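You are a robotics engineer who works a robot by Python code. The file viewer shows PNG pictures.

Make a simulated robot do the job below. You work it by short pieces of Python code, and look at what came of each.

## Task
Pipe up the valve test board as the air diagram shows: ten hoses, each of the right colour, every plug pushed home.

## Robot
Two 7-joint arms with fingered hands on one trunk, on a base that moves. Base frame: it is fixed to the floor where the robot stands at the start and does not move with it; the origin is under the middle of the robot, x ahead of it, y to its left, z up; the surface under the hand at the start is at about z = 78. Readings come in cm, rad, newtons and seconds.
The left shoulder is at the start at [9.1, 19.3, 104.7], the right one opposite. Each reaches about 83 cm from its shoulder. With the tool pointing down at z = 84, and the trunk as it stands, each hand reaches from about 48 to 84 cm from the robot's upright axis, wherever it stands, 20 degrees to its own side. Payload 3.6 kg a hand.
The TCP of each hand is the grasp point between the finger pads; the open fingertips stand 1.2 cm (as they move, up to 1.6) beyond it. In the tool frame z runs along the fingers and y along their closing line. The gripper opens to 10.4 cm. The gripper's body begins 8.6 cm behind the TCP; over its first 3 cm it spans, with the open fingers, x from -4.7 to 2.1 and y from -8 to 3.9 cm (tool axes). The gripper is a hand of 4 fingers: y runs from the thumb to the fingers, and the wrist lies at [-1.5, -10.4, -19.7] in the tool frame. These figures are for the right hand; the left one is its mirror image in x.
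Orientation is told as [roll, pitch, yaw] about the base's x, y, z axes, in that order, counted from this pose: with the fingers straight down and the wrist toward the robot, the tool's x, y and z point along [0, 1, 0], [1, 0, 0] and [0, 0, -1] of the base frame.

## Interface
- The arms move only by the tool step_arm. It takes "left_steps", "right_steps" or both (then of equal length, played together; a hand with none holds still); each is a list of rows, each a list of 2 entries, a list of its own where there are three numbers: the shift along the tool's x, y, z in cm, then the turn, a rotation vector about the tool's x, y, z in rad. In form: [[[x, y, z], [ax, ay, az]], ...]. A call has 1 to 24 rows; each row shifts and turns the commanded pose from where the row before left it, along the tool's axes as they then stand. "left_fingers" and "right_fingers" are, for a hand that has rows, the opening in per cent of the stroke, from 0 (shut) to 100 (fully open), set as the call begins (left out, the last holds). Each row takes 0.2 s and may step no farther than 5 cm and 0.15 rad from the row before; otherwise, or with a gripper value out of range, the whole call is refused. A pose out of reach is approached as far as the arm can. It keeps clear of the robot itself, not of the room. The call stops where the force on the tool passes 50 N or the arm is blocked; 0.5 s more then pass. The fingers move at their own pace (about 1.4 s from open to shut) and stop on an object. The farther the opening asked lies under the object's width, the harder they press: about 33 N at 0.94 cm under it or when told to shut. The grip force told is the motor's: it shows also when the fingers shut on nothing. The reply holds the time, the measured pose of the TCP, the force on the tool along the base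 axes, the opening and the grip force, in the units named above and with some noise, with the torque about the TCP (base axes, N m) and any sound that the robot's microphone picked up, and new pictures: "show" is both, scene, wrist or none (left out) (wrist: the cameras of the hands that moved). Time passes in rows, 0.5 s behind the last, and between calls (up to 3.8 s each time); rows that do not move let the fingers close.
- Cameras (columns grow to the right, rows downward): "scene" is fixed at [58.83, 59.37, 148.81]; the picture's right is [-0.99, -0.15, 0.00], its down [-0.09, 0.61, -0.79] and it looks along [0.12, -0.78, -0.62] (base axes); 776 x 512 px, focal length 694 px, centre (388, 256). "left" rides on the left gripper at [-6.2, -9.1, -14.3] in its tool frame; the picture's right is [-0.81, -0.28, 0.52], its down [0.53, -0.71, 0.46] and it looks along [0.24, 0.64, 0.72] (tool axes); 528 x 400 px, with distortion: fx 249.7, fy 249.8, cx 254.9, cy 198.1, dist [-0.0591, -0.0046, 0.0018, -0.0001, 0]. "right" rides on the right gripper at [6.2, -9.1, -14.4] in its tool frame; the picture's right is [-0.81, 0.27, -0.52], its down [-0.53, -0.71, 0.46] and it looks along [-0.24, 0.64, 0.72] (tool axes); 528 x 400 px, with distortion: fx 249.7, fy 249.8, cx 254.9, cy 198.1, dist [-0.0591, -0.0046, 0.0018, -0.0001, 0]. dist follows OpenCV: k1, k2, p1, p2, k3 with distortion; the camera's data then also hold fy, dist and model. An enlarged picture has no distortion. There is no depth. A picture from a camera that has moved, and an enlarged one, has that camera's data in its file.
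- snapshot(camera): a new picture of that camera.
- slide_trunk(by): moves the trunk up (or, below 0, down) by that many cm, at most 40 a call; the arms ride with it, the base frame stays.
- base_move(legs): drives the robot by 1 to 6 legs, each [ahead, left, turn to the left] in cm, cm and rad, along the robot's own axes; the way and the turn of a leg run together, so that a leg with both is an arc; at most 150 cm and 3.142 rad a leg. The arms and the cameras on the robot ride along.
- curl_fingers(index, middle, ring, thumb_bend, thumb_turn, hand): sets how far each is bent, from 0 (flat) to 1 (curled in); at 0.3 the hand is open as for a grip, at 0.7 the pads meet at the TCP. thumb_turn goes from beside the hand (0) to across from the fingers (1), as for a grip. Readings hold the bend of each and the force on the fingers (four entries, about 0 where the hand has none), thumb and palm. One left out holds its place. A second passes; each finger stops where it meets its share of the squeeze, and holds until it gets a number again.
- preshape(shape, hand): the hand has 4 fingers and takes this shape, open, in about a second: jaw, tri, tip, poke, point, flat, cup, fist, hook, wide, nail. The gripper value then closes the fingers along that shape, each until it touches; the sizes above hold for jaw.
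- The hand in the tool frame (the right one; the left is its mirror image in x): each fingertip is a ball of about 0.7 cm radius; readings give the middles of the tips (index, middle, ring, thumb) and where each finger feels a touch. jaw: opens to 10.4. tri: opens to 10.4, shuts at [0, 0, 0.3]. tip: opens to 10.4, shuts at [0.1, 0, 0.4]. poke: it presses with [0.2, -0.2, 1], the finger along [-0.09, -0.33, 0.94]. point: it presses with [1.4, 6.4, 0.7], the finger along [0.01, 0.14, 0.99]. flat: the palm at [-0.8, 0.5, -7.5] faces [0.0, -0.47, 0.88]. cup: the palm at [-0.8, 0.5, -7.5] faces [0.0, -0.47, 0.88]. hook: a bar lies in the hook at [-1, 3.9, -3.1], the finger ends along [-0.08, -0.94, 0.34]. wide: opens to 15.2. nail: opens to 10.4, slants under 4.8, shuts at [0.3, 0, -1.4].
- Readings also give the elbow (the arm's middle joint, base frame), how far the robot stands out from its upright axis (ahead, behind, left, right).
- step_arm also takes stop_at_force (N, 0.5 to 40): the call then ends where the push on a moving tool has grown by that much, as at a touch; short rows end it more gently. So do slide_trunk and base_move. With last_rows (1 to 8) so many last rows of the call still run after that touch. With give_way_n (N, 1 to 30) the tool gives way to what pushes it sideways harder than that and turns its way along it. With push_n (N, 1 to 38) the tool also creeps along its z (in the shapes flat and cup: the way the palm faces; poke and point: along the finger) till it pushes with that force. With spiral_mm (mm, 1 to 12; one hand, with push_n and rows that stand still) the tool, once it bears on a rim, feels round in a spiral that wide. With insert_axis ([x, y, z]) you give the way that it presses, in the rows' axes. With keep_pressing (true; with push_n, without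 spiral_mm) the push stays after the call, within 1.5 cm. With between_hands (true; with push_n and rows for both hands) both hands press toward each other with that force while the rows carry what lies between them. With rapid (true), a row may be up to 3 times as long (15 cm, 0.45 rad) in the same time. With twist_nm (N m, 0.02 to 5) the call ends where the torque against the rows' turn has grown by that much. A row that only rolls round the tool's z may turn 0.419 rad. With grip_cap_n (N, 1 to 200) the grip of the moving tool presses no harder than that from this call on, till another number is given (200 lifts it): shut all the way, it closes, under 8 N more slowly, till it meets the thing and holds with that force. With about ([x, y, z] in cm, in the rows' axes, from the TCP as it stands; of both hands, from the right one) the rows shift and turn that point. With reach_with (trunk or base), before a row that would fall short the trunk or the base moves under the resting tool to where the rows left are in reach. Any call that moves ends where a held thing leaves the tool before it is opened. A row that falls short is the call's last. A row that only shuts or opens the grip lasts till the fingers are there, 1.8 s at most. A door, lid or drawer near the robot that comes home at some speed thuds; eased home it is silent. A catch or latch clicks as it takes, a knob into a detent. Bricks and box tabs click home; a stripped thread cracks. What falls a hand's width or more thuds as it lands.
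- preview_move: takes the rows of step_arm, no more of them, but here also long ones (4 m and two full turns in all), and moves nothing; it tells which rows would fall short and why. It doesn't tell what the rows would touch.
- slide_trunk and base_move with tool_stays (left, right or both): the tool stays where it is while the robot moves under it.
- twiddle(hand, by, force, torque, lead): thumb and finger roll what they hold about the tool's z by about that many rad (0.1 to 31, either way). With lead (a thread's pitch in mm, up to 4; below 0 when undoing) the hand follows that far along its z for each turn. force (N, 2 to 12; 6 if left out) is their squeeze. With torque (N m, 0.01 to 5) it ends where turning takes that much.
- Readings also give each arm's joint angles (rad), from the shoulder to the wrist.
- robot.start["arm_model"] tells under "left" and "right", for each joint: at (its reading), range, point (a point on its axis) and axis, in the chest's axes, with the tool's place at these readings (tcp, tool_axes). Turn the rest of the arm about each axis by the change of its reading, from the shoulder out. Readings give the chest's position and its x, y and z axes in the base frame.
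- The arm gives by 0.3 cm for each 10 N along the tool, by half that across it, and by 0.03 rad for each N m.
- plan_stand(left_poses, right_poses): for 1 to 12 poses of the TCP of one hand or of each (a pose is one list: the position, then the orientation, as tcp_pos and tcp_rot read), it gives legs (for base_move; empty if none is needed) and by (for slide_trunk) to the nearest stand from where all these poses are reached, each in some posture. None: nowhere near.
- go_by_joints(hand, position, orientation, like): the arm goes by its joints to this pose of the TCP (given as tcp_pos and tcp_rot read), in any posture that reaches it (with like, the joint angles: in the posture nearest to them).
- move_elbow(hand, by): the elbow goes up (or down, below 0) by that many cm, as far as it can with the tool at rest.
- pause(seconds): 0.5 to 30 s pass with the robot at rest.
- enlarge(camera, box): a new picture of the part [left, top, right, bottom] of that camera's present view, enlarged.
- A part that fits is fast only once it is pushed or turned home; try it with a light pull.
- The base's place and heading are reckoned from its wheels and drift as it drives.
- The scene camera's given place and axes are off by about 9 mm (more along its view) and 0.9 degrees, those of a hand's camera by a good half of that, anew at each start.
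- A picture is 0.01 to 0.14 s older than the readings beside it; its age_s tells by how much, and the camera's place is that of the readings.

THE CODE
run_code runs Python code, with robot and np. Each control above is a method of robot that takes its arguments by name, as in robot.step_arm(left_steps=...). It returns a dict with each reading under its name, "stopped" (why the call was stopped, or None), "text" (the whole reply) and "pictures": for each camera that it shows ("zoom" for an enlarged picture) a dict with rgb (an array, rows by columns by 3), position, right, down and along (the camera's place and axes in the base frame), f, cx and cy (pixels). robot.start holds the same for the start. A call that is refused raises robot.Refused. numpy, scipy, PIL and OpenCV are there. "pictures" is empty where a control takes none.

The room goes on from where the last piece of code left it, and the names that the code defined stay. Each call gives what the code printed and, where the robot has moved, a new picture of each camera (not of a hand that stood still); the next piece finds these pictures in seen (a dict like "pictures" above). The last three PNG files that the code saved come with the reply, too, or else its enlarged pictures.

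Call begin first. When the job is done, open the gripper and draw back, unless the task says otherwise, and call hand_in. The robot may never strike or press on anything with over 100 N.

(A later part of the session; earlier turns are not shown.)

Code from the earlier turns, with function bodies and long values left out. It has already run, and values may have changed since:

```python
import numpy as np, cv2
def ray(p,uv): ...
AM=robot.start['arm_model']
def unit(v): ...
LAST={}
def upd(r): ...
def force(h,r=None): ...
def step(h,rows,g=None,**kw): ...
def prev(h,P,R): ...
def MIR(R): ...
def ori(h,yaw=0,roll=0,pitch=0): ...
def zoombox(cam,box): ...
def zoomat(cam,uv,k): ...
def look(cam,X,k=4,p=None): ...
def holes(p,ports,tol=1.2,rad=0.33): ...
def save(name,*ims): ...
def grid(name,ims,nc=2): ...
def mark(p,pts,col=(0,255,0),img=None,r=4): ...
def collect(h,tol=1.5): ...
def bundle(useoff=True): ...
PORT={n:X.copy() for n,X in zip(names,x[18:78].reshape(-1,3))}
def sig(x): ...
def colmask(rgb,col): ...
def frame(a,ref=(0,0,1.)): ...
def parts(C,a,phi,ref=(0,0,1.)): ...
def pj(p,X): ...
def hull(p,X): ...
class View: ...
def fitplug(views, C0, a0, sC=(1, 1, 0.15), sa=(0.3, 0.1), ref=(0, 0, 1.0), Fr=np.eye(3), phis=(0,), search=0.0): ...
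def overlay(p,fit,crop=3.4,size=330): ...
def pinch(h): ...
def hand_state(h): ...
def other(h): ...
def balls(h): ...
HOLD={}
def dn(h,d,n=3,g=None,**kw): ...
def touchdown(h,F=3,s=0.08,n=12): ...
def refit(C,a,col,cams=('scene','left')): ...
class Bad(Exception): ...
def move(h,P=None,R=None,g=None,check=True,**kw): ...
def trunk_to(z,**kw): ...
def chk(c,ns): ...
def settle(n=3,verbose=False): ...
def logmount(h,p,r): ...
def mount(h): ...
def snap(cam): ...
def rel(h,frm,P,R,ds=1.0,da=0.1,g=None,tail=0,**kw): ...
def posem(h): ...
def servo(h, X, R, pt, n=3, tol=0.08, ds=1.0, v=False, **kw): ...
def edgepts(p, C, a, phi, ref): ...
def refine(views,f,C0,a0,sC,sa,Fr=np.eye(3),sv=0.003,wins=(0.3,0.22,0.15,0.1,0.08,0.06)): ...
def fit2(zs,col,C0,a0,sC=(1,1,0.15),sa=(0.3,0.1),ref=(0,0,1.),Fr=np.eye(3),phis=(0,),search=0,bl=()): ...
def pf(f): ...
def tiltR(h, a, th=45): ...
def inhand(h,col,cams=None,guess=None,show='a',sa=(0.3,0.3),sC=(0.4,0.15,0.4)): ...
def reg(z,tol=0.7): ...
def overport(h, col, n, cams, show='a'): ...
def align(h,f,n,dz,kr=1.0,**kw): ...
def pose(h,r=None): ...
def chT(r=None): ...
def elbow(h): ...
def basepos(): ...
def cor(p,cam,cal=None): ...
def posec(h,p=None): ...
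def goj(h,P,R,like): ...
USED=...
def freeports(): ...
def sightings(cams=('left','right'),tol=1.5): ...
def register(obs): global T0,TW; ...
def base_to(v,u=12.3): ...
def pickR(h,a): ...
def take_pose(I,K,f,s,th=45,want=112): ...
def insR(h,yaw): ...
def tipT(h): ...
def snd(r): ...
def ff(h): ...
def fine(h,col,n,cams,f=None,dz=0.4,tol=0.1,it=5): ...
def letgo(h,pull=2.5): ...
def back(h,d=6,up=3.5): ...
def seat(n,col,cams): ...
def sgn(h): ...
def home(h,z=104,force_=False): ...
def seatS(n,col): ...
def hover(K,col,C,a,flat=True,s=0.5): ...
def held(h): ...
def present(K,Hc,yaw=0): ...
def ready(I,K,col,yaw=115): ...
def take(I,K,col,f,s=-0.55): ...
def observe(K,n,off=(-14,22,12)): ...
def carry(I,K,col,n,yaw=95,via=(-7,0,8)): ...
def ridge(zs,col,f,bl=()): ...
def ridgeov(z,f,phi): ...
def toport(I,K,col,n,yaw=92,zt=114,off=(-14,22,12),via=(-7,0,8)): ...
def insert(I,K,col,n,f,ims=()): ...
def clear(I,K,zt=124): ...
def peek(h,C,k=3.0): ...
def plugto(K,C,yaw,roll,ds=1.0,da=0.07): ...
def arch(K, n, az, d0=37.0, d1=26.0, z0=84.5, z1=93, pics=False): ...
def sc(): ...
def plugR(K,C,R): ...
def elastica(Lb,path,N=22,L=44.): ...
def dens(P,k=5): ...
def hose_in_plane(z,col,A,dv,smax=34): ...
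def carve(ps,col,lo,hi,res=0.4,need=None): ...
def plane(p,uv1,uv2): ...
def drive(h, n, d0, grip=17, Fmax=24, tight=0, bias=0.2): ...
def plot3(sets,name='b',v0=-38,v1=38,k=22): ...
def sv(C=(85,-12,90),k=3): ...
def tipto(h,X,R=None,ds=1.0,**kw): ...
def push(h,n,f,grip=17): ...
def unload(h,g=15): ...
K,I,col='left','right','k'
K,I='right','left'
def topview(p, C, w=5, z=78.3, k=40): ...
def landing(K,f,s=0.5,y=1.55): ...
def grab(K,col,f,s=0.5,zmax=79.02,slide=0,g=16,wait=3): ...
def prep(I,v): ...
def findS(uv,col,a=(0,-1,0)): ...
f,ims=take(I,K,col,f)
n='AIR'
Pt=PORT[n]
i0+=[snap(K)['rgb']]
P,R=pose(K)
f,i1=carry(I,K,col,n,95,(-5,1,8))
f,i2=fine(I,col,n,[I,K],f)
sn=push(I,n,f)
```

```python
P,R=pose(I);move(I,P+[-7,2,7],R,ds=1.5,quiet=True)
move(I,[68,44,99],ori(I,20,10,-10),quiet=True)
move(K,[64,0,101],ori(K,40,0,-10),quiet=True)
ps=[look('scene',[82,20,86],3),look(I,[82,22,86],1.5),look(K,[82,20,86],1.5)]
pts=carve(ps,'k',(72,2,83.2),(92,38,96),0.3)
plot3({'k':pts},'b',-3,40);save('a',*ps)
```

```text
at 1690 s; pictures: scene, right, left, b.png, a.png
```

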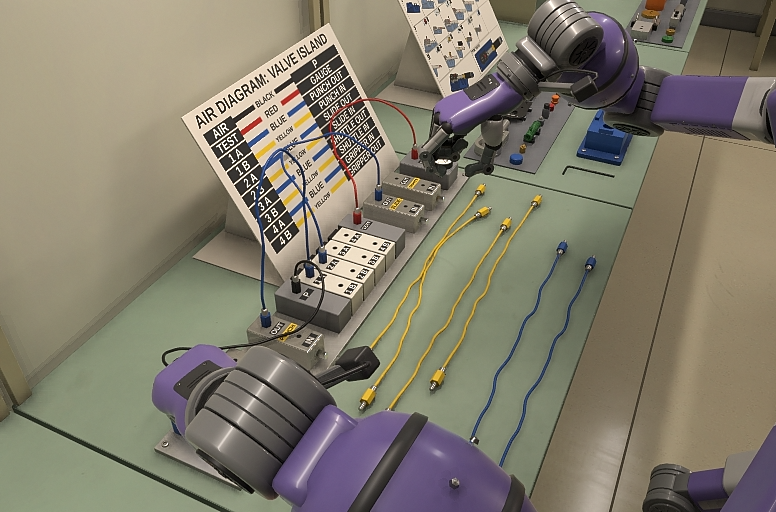

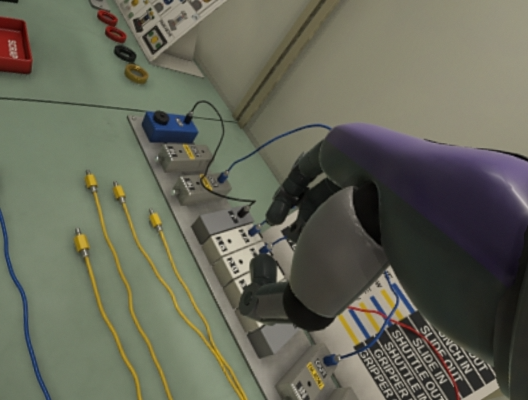

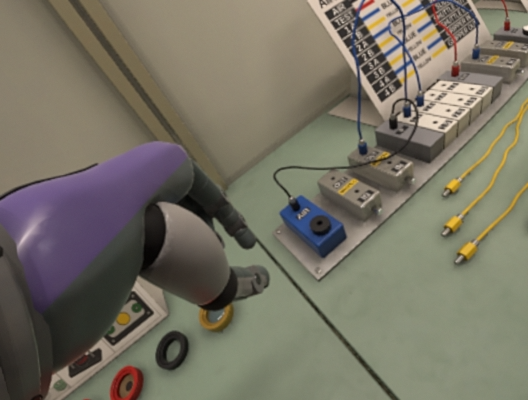

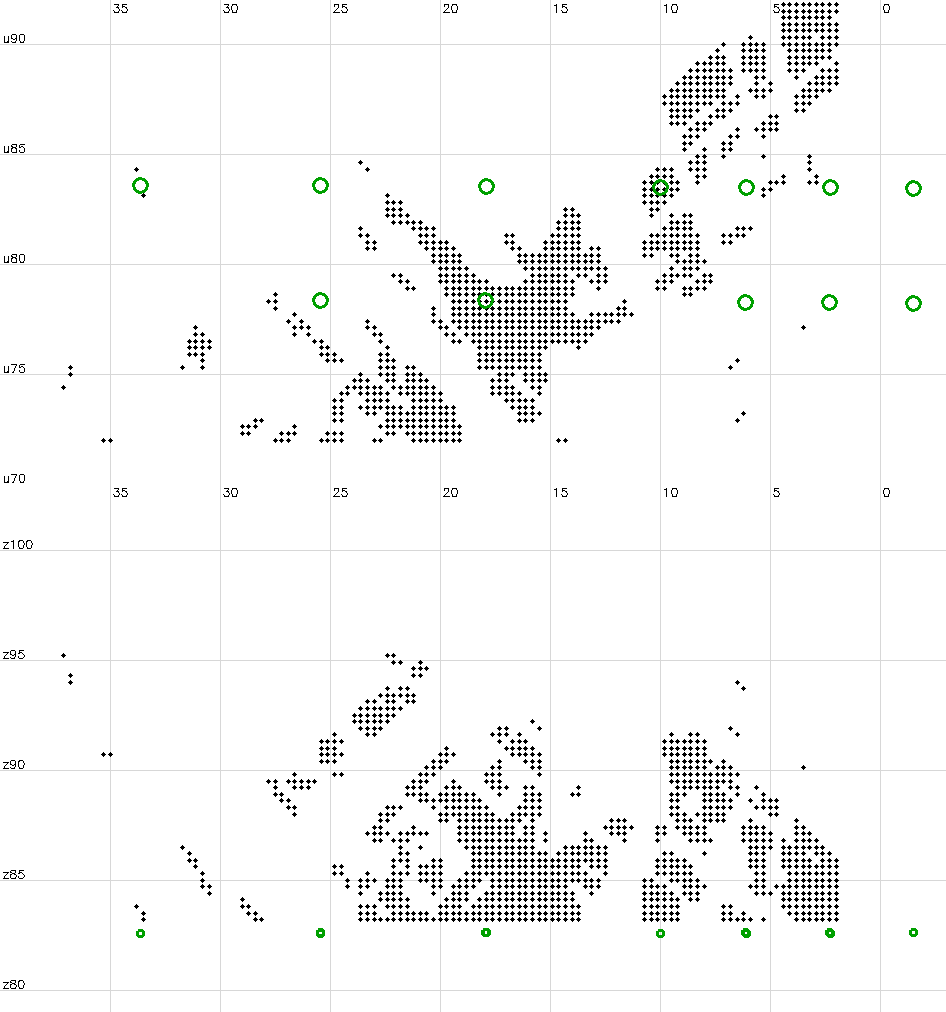

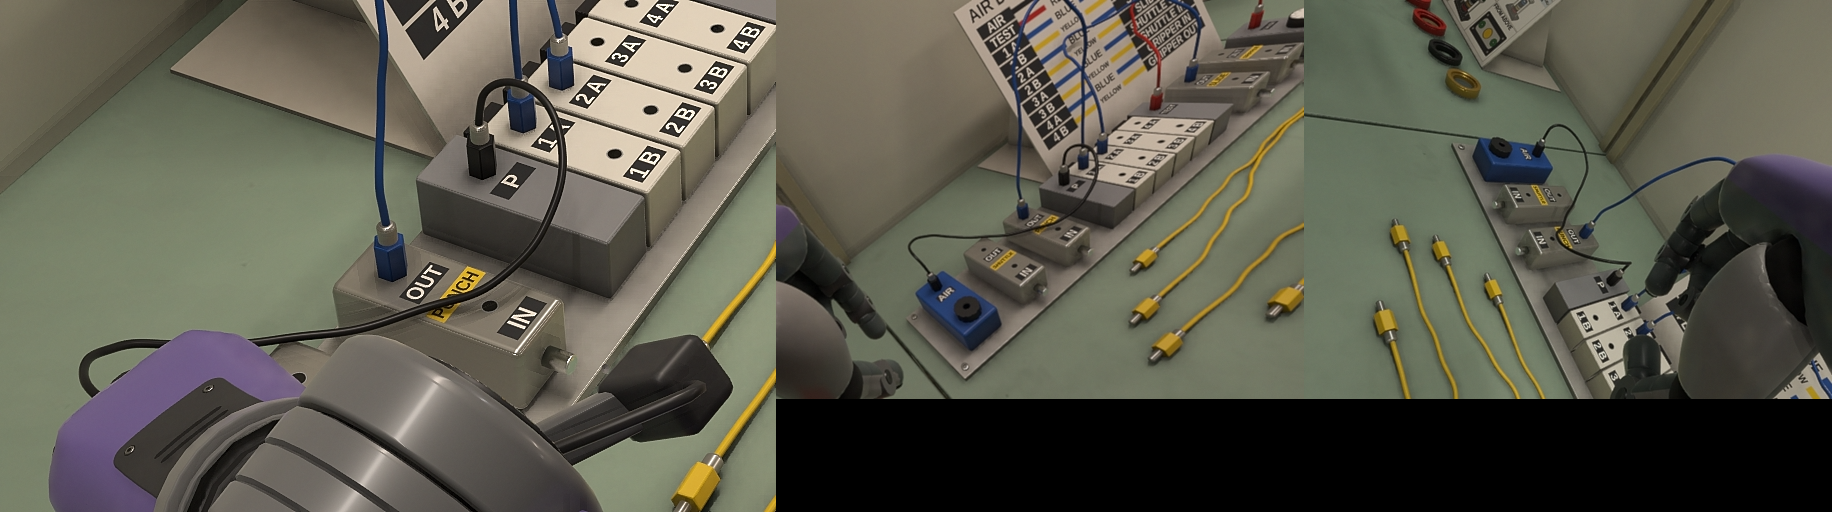

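```python
new='''
def poly3(p1,L1,p2,L2,N=60):
    def rs(p,L):
        L=np.array(L,float);s=np.r_[0,np.cumsum(np.linalg.norm(np.diff(L,axis=0),axis=1))];t=np.linspace(0,s[-1],N)
        return np.array([ray(p,q)[1] for q in np.c_[np.interp(t,s,L[:,0]),np.interp(t,s,L[:,1])]])
    A,B=rs(p1,L1),rs(p2,L2);o1,o2=p1['position'],p2['position'];cr=np.cross(A[:,None],B[None]);D=np.abs(cr@(o2-o1))/np.linalg.norm(cr,axis=2)
    S=np.full((N+1,N+1),1e9);S[0,0]=0
    for i in range(N):
        for j in range(N): S[i+1,j+1]=D[i,j]+min(S[i,j],S[i,j+1]+.1,S[i+1,j]+.1)
    i=j=N;out=[]
    while i>0 and j>0:
        t=np.linalg.lstsq(np.c_[A[i-1],-B[j-1]],o2-o1,rcond=None)[0];out.append((o1+t[0]*A[i-1]+o2+t[1]*B[j-1])/2)
        k=np.argmin([S[i-1,j-1],S[i-1,j]+.1,S[i,j-1]+.1]);i-=k!=2;j-=k!=1
    return np.array(out[::-1])
'''
open('/workdir/lib.py','a').write(new);exec(new)
pts=poly3(ps[1],[(158,277),(136,252),(136,240),(149,235),(184,238),(224,237),(264,229),(294,214),(315,190),(322,165),(316,149),(299,146),(291,158)],ps[2],[(237,143),(246,128),(261,126),(278,145),(283,170),(271,198),(258,225),(257,242),(271,255),(296,260),(326,263),(318,273)])
print(pts[::4]);plot3({'k':pts},'a',-3,40);save('b',mark(ps[0],pts[::2]))
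```

```text
[[83.28 33.51 84.92]
 [84.   33.94 87.52]
 [85.93 33.47 88.54]
 [87.74 31.98 87.85]
 [89.29 30.63 86.35]
 [89.32 28.44 84.91]
 [87.56 26.35 83.62]
 [85.71 24.21 82.6 ]
 [83.72 22.35 82.21]
 [81.79 20.45 82.19]
 [80.37 18.39 82.1 ]
 [78.74 16.92 83.31]
 [77.26 15.85 84.99]
 [76.91 13.88 85.96]
 [77.59 12.19 86.78]
 [78.51 10.83 87.81]
 [80.21  9.9  88.42]
 [82.73  9.61 87.15]]
at 1690 s; pictures: a.png, b.png
```

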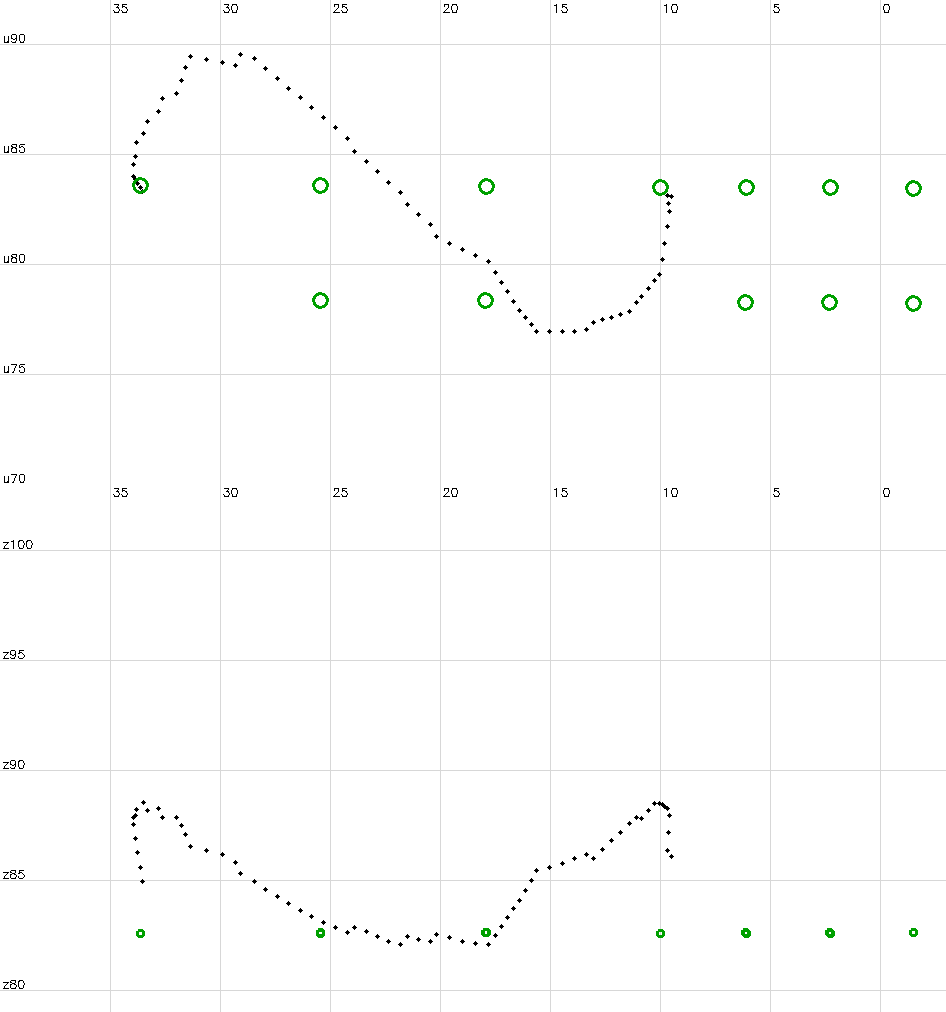

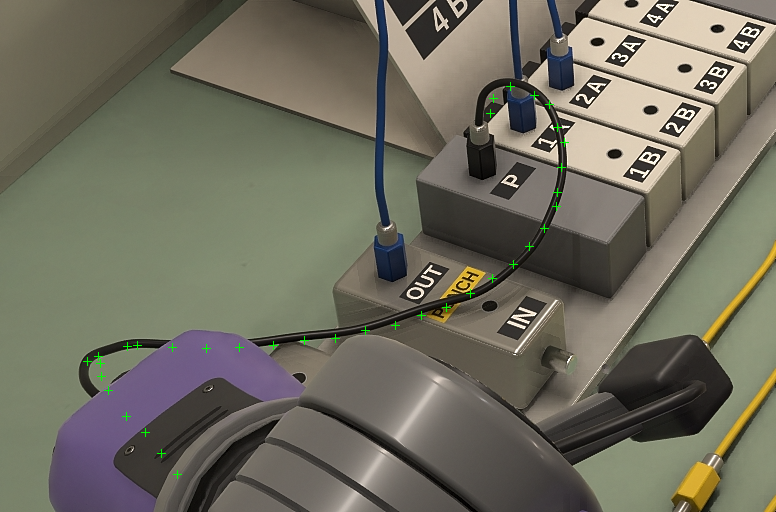

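```python
HOLD['right']=(np.array([0.39,0,0.7]),unit([1,0,1]))
for n_ in ('SHUTTLE_OUT','SHUTTLE_IN'):
    for yaw in (60,75,90,105):
        R=insR('right',yaw);print(n_,yaw,prev('right',PORT[n_]+[0,0,-1.6]-R@tipT('right'),R)['text'].split('\n')[0][:230])
print(AM['right']['range'])
```

```text
SHUTTLE_OUT 60 right hand would fall short: row 8 (row 8: joint 2 at its end (1 is at the shoulder); short by 2.9 cm and 0.07 rad; the last pose is in reach with the trunk moved by -35.0 cm; with reach_with the robot looks for a place from which
SHUTTLE_OUT 75 right hand would fall short: row 8 (row 8: joint 2 at its end (1 is at the shoulder); short by 0.7 cm and 0.017 rad; the last pose is in reach with the trunk moved by -5.0 cm; with reach_with the robot looks for a place from which
SHUTTLE_OUT 90 every row is in reach
SHUTTLE_OUT 105 right hand would fall short: row 8 (row 8: the arm is stretched; short by 1.3 cm and 0.052 rad; the last pose is in reach with the trunk moved by -5.0 cm; with reach_with the robot looks for a place from which the rows are in reac
SHUTTLE_IN 60 every row is in reach
SHUTTLE_IN 75 every row is in reach
SHUTTLE_IN 90 every row is in reach
SHUTTLE_IN 105 every row is in reach
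[[-1.15192, 2.96706], [-0.40143, 2.56563], [-2.56563, 2.56563], [0.03491, 2.51327], [-2.86234, 2.86234], [-2.00713, 2.00713], [-3.00197, 3.00197]]
at 1690 s; pictures: scene
```

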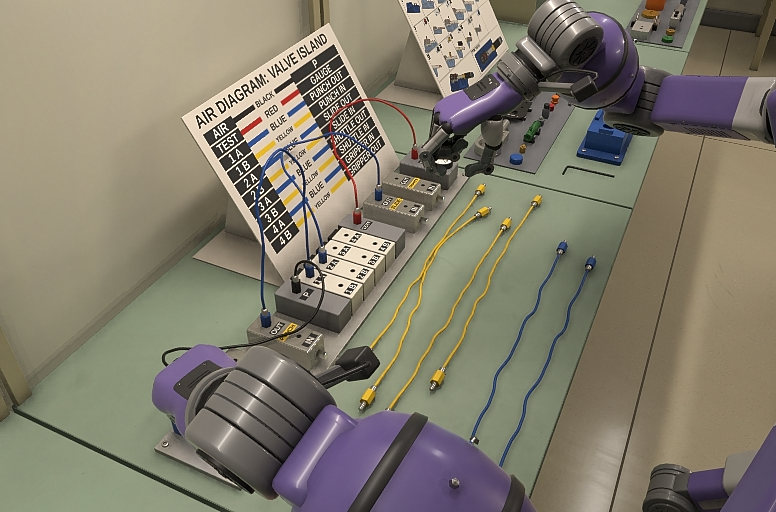

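```python
col='b';K,I='right','left'
g,im=findS((561,248),col)
move('left',[60,32,102],ori('left',10,10,0),quiet=True);move('right',[58,-22,100],ori('right',10,10,0),quiet=True)
trunk_to(125,tool_stays='both')
prep(I,-4)
f,i1=hover(K,col,g['C'],g['a']);save('a',im,*i1,landing(K,f))
```

```text
scene C [ 51.66 -22.63  78.6 ] a [-0. -1.  0.] phi 0.03 inl [50.] off [0.]
right at [ 57.58 -21.81  99.69] err 0.55 0.011 F [ 0.95 -0.03  0.7 ] elb [ 28.07 -46.28 108.24] q [ 1.2   1.36 -0.34  2.27  1.38 -1.32  0.71]
trunk [15.95, -1.88, 125.11] None
right at [ 51.46 -24.37  80.53] err 0.36 0.006 F [-0.3 -0.4  0.1] elb [ 21.47 -44.51 110.9 ] q [ 0.43  1.17 -0.77  2.09  0.25 -0.89  1.13]
plug C [ 51.79 -22.45  78.6 ] a [-0.01 -1.    0.01] phi -0.07 inl [54.] off [0.]
at 1703 s; pictures: scene, right, left, a.png
```

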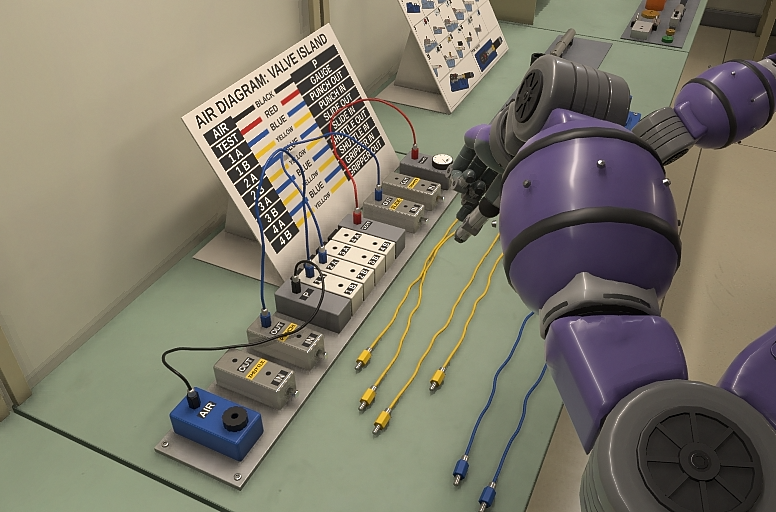

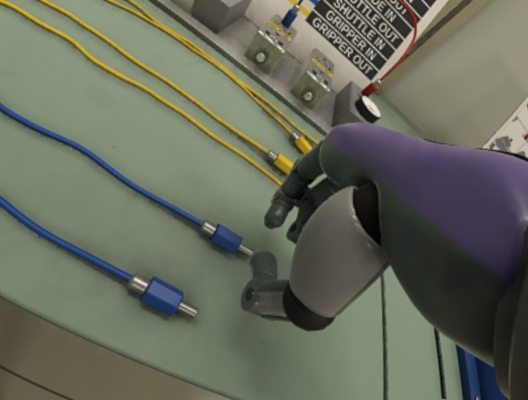

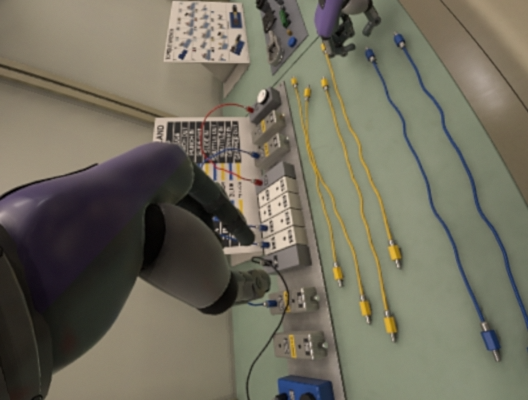

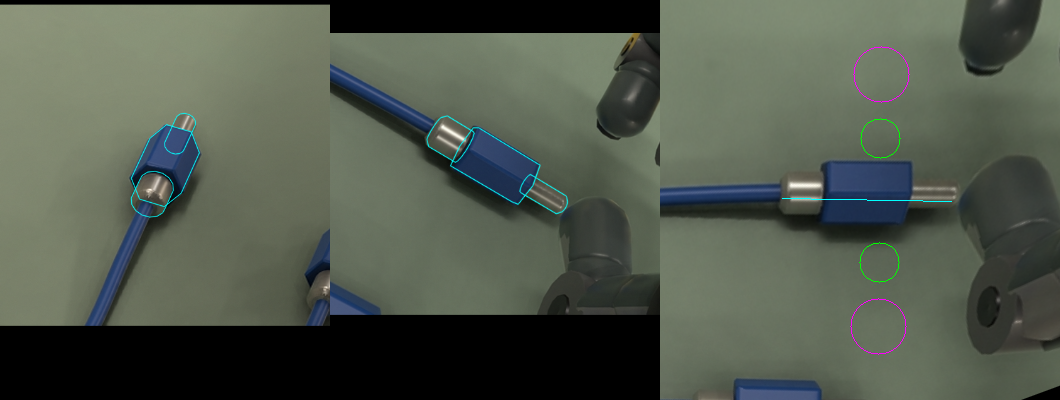

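```python
f,i2=grab(K,col,f)
present(K,(59,-8,93))
f,i3=ready(I,K,col)
save('a',*i2,*i3);save('b',look(I,f['C'],2.5))
```

```text
down [ 0.08 -0.08  0.14] closed [-0.06  0.11  0.14] z 78.75 (6.7, 4.1) None
held (4.1, 3.6) [0.34, 1.18, -1.41] [0.32, -1.4, -1.55]
inhand C [ 0.93 -0.07 -1.29] a [-1.    0.03 -0.08] theta -94.7 tip [-1.37 -0.01 -1.48] phi -0.45 [41.] [0.]
right at [58.94 -6.6  92.02] err 0.17 0.007 F [-0.19 -0.06  0.1 ] elb [ 21.34 -32.76  97.98] q [ 0.37  0.58 -0.33  1.55  2.36 -0.67 -0.29]
left at [ 53.13   5.66 102.94] err 0.50 0.008 F [ 0.62 -0.65 -0.1 ] elb [ 38.55  41.25 112.01] q [ 1.34  0.73 -1.07  2.36  0.91 -1.28 -0.1 ]
left at [ 54.9   -5.94 100.4 ] err 0.22 0.008 F [ 0.42  0.34 -0.5 ] elb [ 41.3   36.5  109.85] q [ 1.34  0.56 -1.26  2.12  0.95 -0.84 -0.81]
inhand C [ 0.91 -0.06 -1.17] a [-0.99  0.05 -0.11] theta -96.3 tip [-1.37  0.07 -1.42] phi -0.38 [46. 43.] [0.   0.06]
at 1731 s; pictures: scene, right, left, a.png, b.png
```

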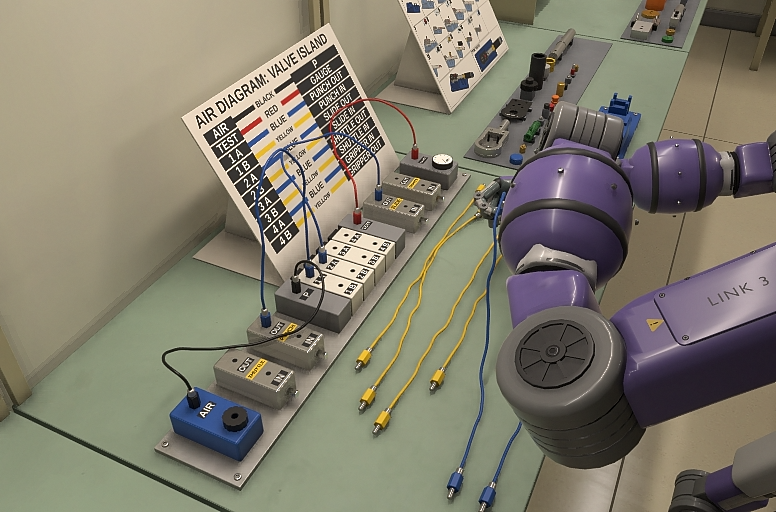

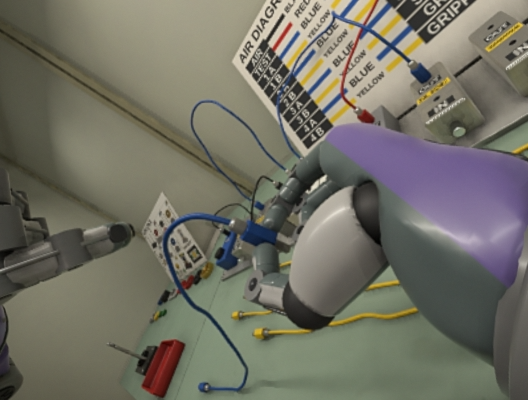

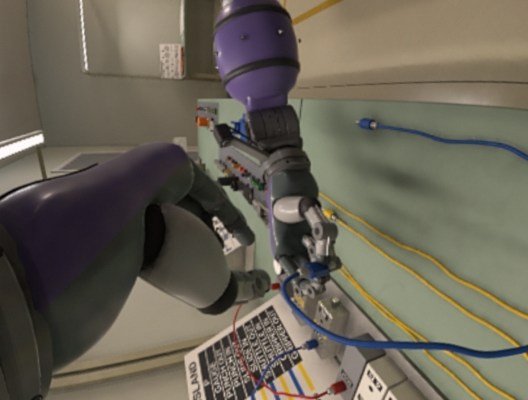

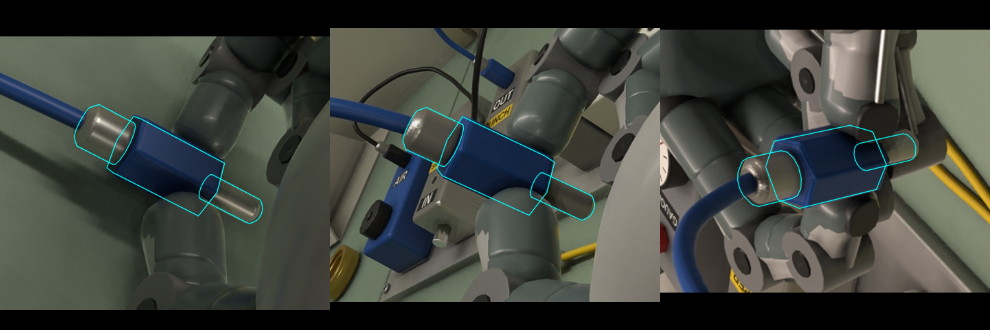

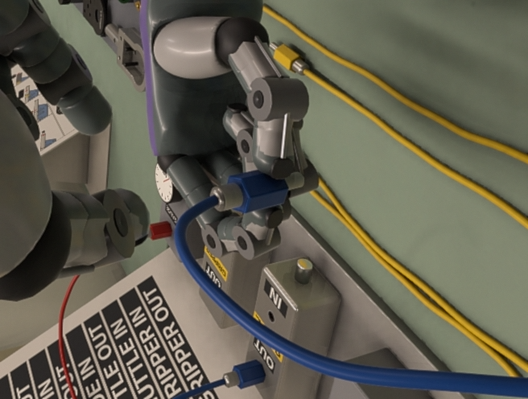

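```python
f,ims=take(I,K,col,f);save('b',*ims[2:])
n='3A'
f,i1=toport(I,K,col,n,yaw=84,zt=114);save('a',*i1)
```

```text
take angle 98
offset in tool [ 0.11  0.12 -0.05] a [-0.7   0.01  0.71] [39. 13.]
closed (5.2, 5.1) [-0.09, 1.11, 0.37] [-0.04, -1.21, 0.31] K (4.0, 3.5)
inhand C [-0.33  0.07  0.54] a [-0.69  0.01  0.73] theta 43.4 tip [-1.91  0.1   2.21] phi -0.07 [38. 28.] [0.   0.05]
right at [ 69.59 -23.4   94.75] err 0.25 0.008 F [ 0.43 -0.39  0.1 ] elb [ 27.5  -40.74 107.6 ] q [ 0.72  0.93 -0.38  1.56  1.84 -0.84 -2.19]
trunk [18.74, -2.78, 113.92] None
left at [83.52 -1.69 89.08] err 0.31 0.007 F [-0.29 -0.09 -0.3 ] elb [ 48.47  25.53 100.11] q [ 1.63  0.18 -1.    1.2   0.87 -0.85 -0.92]
tip-port [-0.16  0.01  0.92] a [ 0.01  0.05 -1.  ] inl [41. 31.] off [0.   0.04] reg [True, True] dP [0.09 0.07 0.07] HOLD [-0.38  0.04  0.55] [-0.67 -0.03  0.74]
at 1759 s; pictures: scene, right, left, b.png, a.png
```

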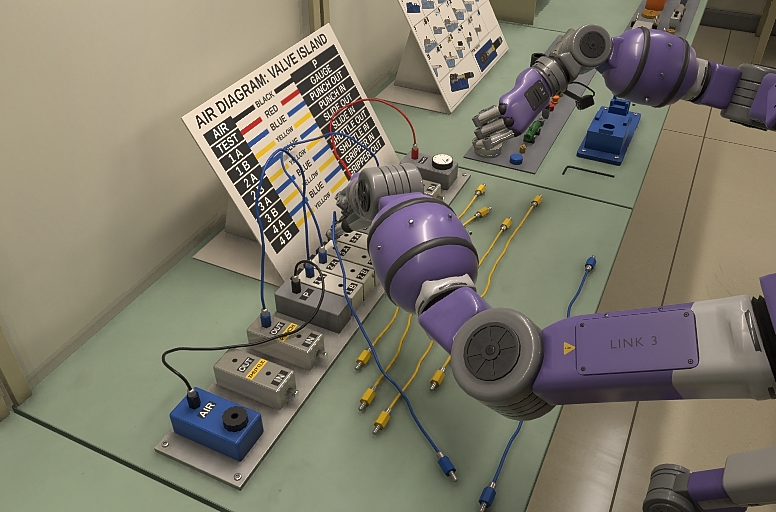

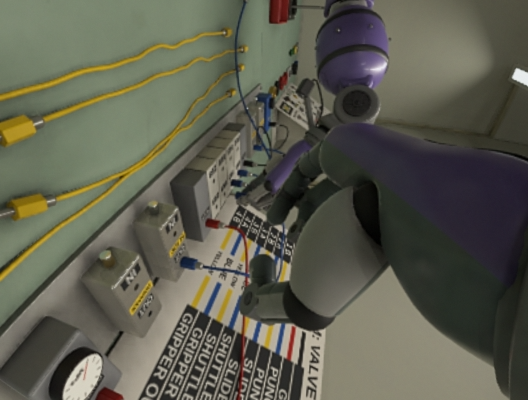

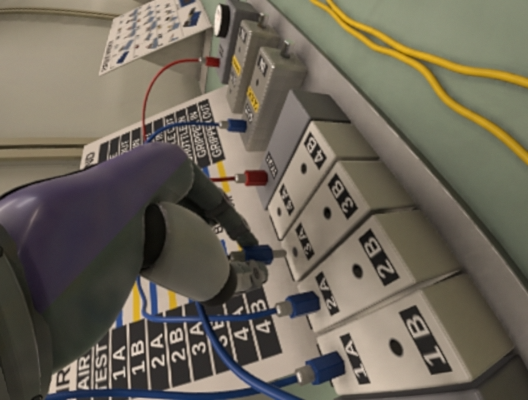

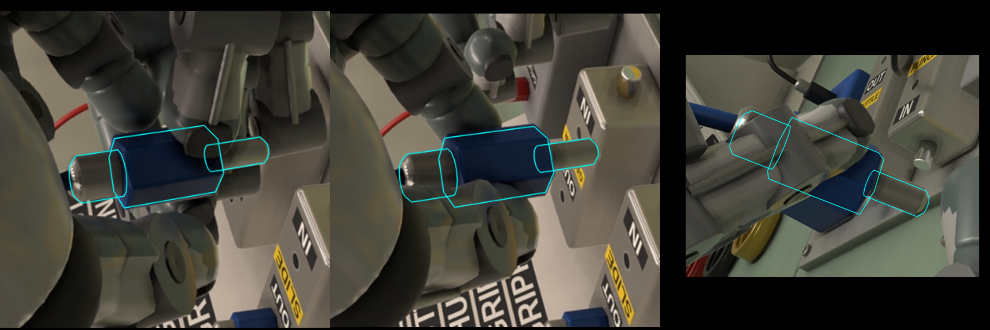

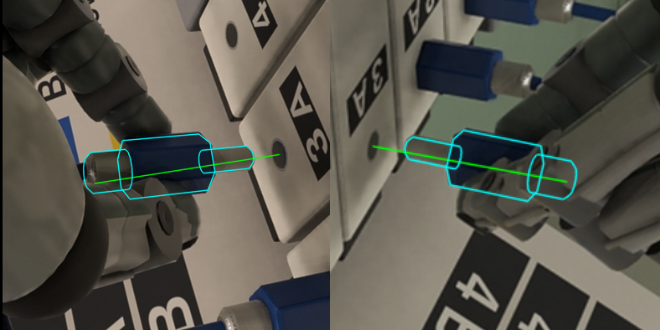

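```python
ims=insert(I,K,col,n,f,i1);save('a',*ims,seatS(n,col))
```

```text
tip-port [-0.03 -0.01  0.72] a [ 0.01 -0.01 -1.  ] inl [41. 33.] off [0.   0.04] reg [True, True] dP [ 0.01 -0.07  0.14] HOLD [-0.37  0.02  0.54] [-0.67 -0.03  0.74]
tip-port [-0.02  0.02  0.36] a [ 0.01 -0.01 -1.  ] inl [38. 31.] off [0.   0.02] reg [True, True] dP [ 0.03 -0.04  0.13] HOLD [-0.39 -0.    0.5 ] [-0.67 -0.02  0.74]
enter -0.32:-0.4(0,0) -0.09:-0.4(0,0) 0.08:-0.4(-0,0) 0.14:0.0(-0,-0) 0.33:1.1(-0,-0) 0.42:2.8(0,-0)
drive 0.38:3.3(-0,0) 0.46:4.0(0,0) 0.72:3.8(0,1) 0.75:5.9(0,-1) 0.76:4.9(-0,-0) 0.84:5.6(-0,1) 0.88:7.0(-0,-0) 0.95:8.3(0,1) 1.07:10.6(0,1) 1.12:12.1(-0,2) 1.33:9.5(0,3)* 1.36:10.2(0,2) 1.39:11.9(1,1) 1.40:11.4(0,1) 1.40:14.3(1,1) 1.41:15.0(1,1) 1.42:14.5(-0,2) 1.47:15.6(-1,3) 1.49:17.9(-0,3) snap 1 [-0.09, 1.11, 0.37] [0.0, -0.93, 0.23]
seat 3A hex centre over the port [ 0.   -0.    1.06] [24. 46.]
seat (scene) 3A [-0.   -0.    0.97] [45.]
at 1786 s; pictures: scene, left, a.png
```

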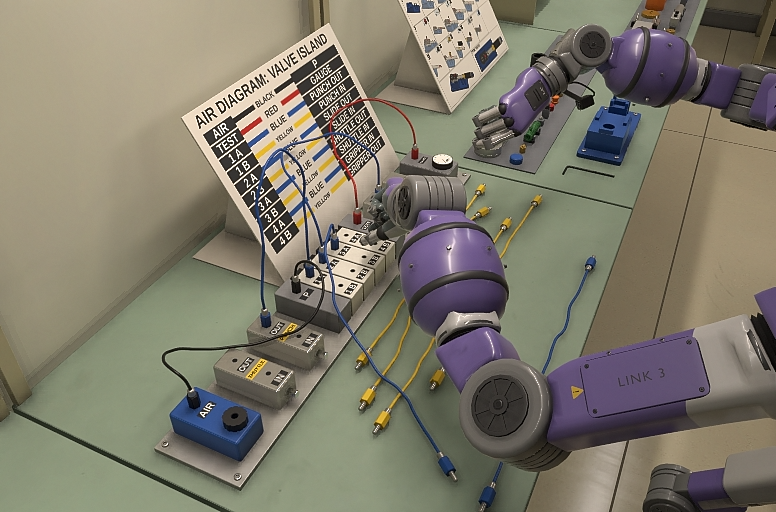

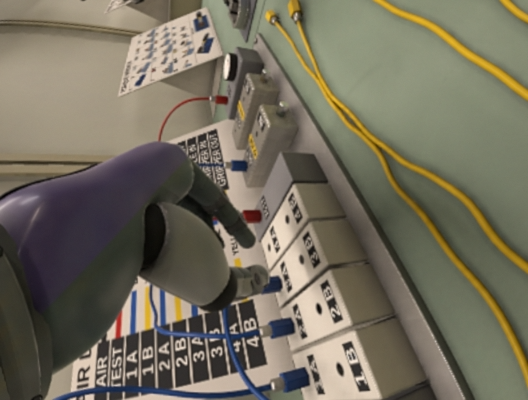

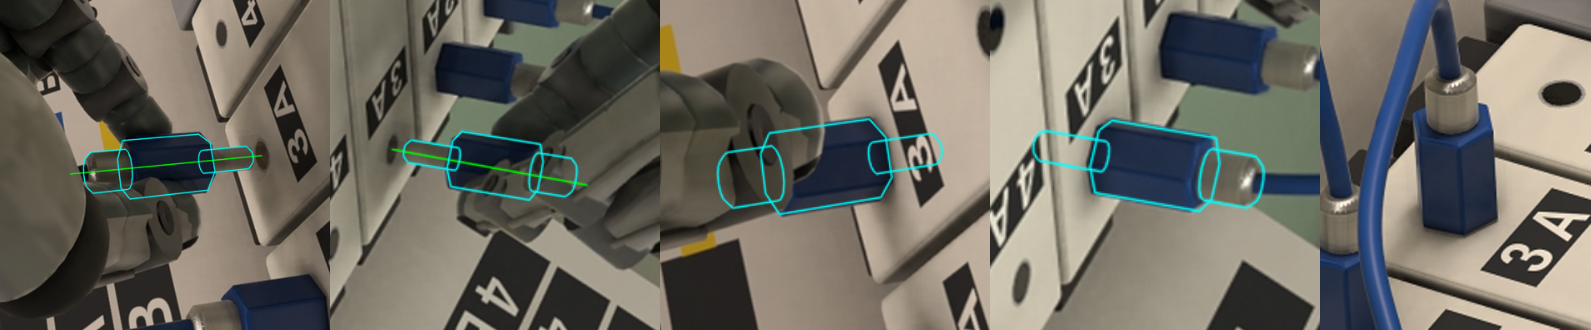

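```python
g,im=findS((447,467),col,(-0.7,0.7,0))
clear(I,K,125)
K,I='left','right'
prep(I,14)
f,i1=hover(K,col,g['C'],g['a']);save('a',im,*i1,landing(K,f))
```

```text
scene C [53.36 25.78 78.6 ] a [-0.77  0.64 -0.  ] phi 0.03 inl [57.] off [0.]
trunk [15.82, -2.02, 125.14] None
left at [51.8  27.32 80.02] err 0.42 0.005 F [-0.24  0.45  0.6 ] elb [ 24.49  41.09 100.62] q [ 0.57  0.72 -0.81  2.03  0.01 -1.72  1.69]
plug C [53.26 25.77 78.6 ] a [-0.77  0.64 -0.  ] phi 0.14 inl [51.] off [0.]
at 1811 s; pictures: scene, right, left, a.png
```

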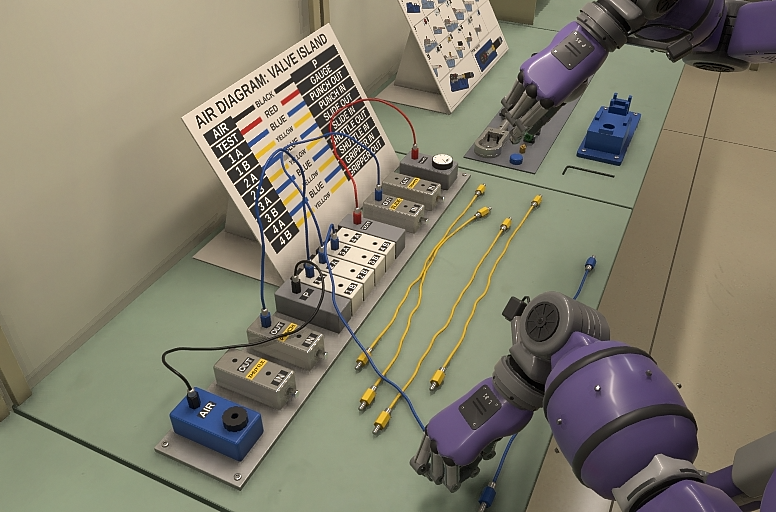

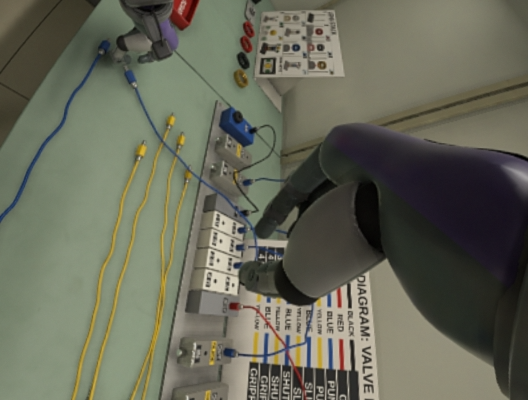

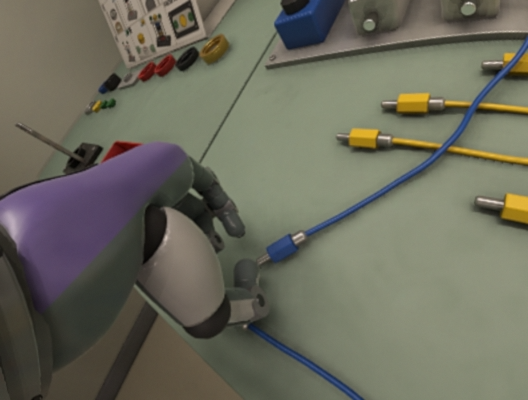

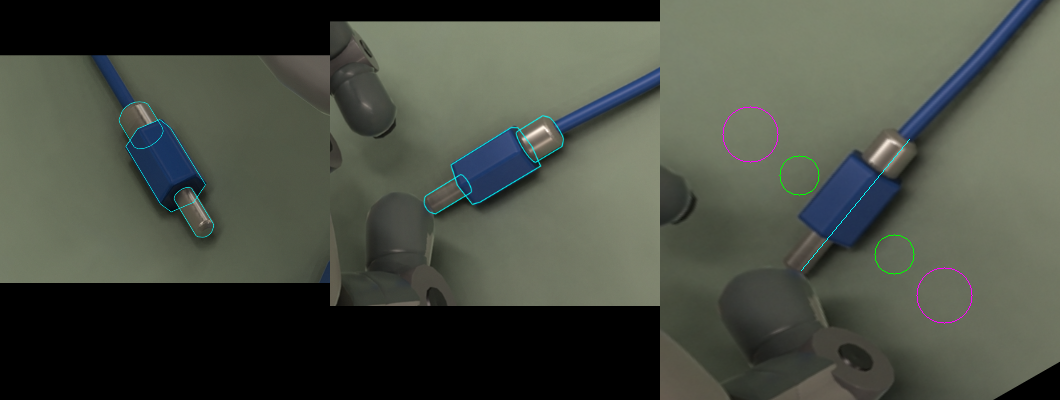

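```python
f,i2=grab(K,col,f)
present(K,(61,17,96))
f,i3=ready(I,K,col)
save('a',*i2,*i3)
```

```text
down [ 0.14 -0.05  0.01] closed [ 0.13 -0.04  0.08] z 78.68 (6.4, 4.0) None
held (3.8, 3.2) [-0.31, 1.2, -1.27] [-0.3, -1.4, -1.59]
inhand C [-0.71 -0.06 -1.29] a [ 1.   -0.04  0.01] theta -89.1 tip [ 1.58 -0.14 -1.26] phi -0.52 [42.] [0.]
left at [60.99 15.7  95.39] err 0.12 0.006 F [-0.21 -0.69 -0.5 ] elb [22.44 38.71 98.4 ] q [ 0.44  0.58 -0.25  1.54  2.24 -0.74 -0.11]
right at [ 57.39  15.65 103.58] err 0.55 0.005 F [-0.3   0.64 -0.6 ] elb [ 43.22 -25.94 108.38] q [ 1.32  0.4  -1.1   2.02  0.98 -1.   -0.86]
inhand C [-0.63 -0.09 -1.13] a [ 1.    0.02 -0.08] theta -94.8 tip [ 1.66 -0.05 -1.33] phi 0.42 [46. 40.] [0.   0.09]
at 1839 s; pictures: scene, right, left, a.png
```

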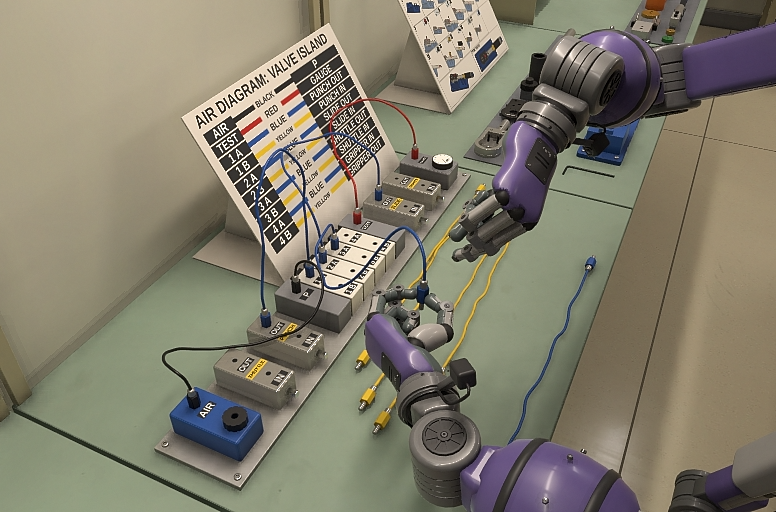

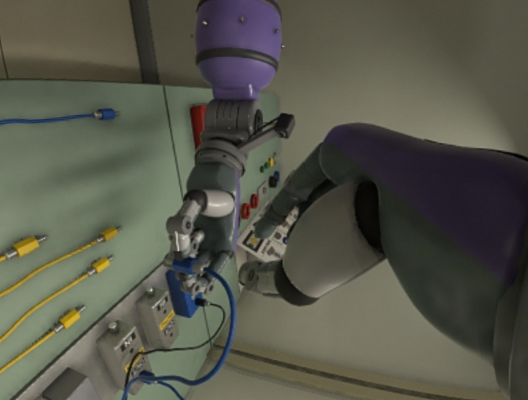

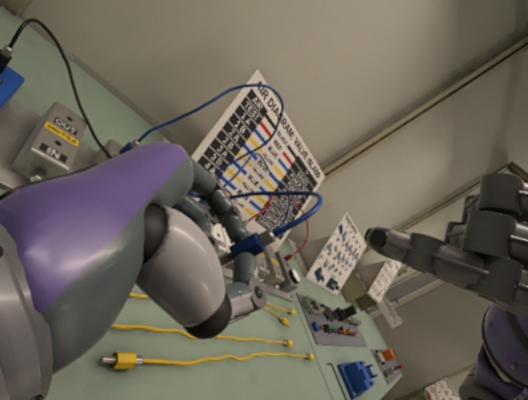

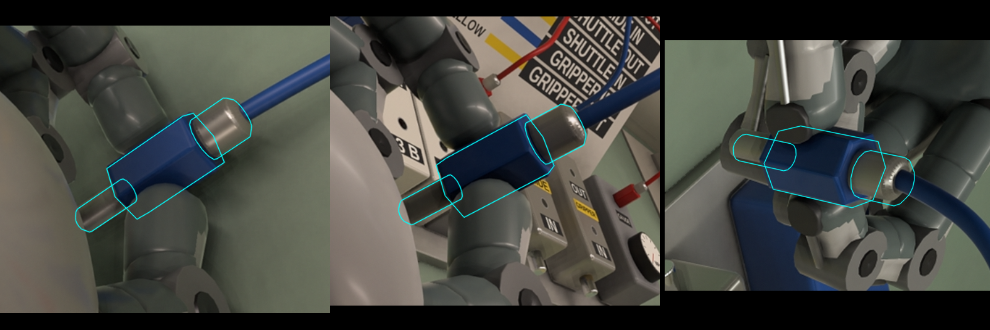

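```python
f,ims=take(I,K,col,f);save('b',*ims[2:])
n='SHUTTLE_OUT'
f,i1=toport(I,K,col,n,yaw=92,zt=109,off=(-15,20,12));save('a',*i1)
```

```text
take angle 96
offset in tool [-0.03 -0.07 -0.13] a [0.71 0.01 0.7 ] [45. 18.]
closed (4.5, 5.2) [0.12, 1.25, 0.41] [-0.07, -1.2, 0.34] K (4.3, 3.9)
inhand C [0.35 0.03 0.63] a [ 0.72 -0.03  0.69] theta 46.1 tip [ 2.01 -0.05  2.22] phi -0.07 [43. 33.] [0.   0.01]
right at [64.41 22.11 95.54] err 0.86 0.005 F [-14.7  -15.24   9.1 ] elb [ 42.01 -16.42 104.43] q [ 1.19  0.1  -1.15  1.6   0.49 -0.87 -0.64]
Traceback (most recent call last):
  File "code160", line 3, in <module>
    f,i1=toport(I,K,col,n,yaw=92,zt=109,off=(-15,20,12));save('a',*i1)
         ~~~~~~^^^^^^^^^^^^^^^^^^^^^^^^^^^^^^^^^^^^^^^^^
Bad: right lost the plug
at 1850 s; pictures: scene, right, left, b.png
```

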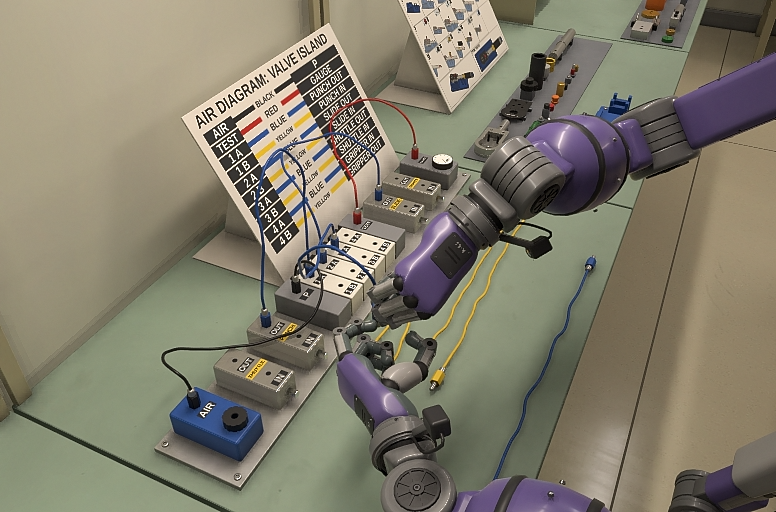

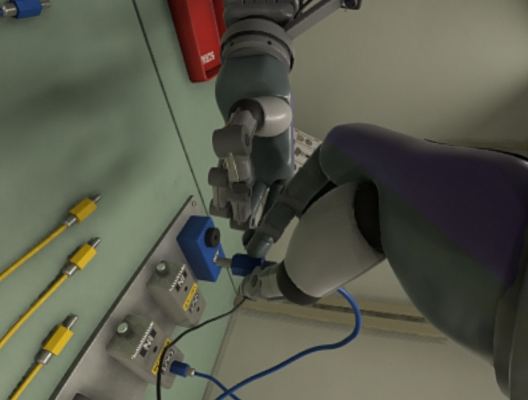

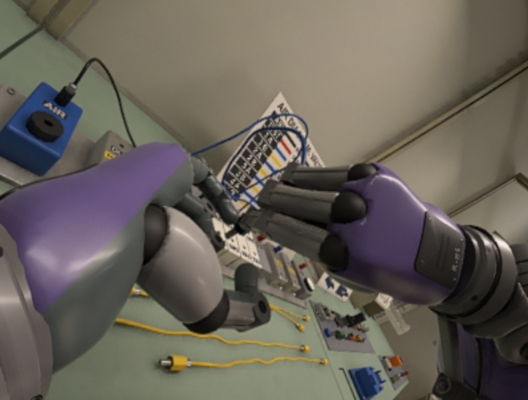

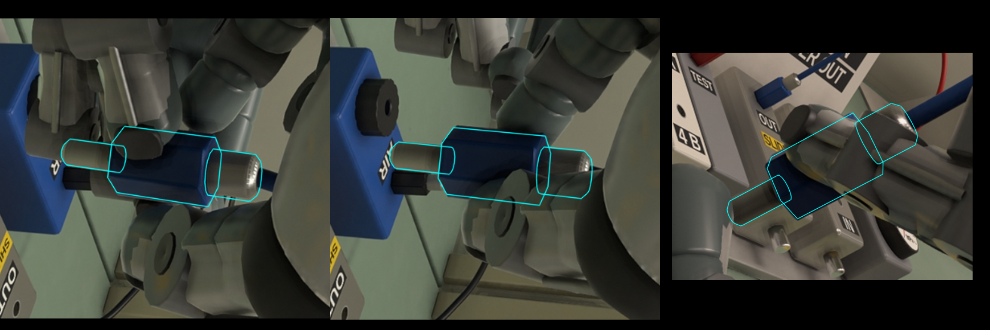

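```python
print(LAST['right_finger forces'],LAST['right_fingertips'],LAST['left_finger forces'])
dn(I,(-0.7,-0.8,0.4),1);dn(I,(-1.0,-1.6,0.5),3);print(force(I),force(K),LAST['right_finger forces'],LAST['right_fingertips'])
P,R=pose(K);move(K,P-5*R[:,2],R,quiet=True)
f,i2=inhand(I,col,[I,K],show='a',sa=(.3,.3))
```

```text
[0.1, 0.0, 0.0, 0.0, 16.5, 0.0] [[0.4, -0.51, -0.23], [-0.87, -0.25, -5.85], [-2.55, -0.49, -6.53], [-0.51, -2.52, 0.42]] [0.0, 0.0, 0.0, 0.0, 0.0, 0.1]
[-0.05 -1.35  1.62] [-0.41  1.2  -1.8 ] [8.4, 0.0, 0.0, 0.0, 6.1, 0.1] [[0.25, 0.74, 0.26], [-0.87, -0.25, -5.85], [-2.55, -0.49, -6.53], [-0.44, -1.45, 0.43]]
inhand C [ 0.01 -0.25  0.87] a [ 0.63 -0.18  0.76] theta 39.7 tip [ 1.46 -0.66  2.61] phi -0.23 [47. 40.] [0.   0.02]
at 1855 s; pictures: scene, right, left, a.png
```

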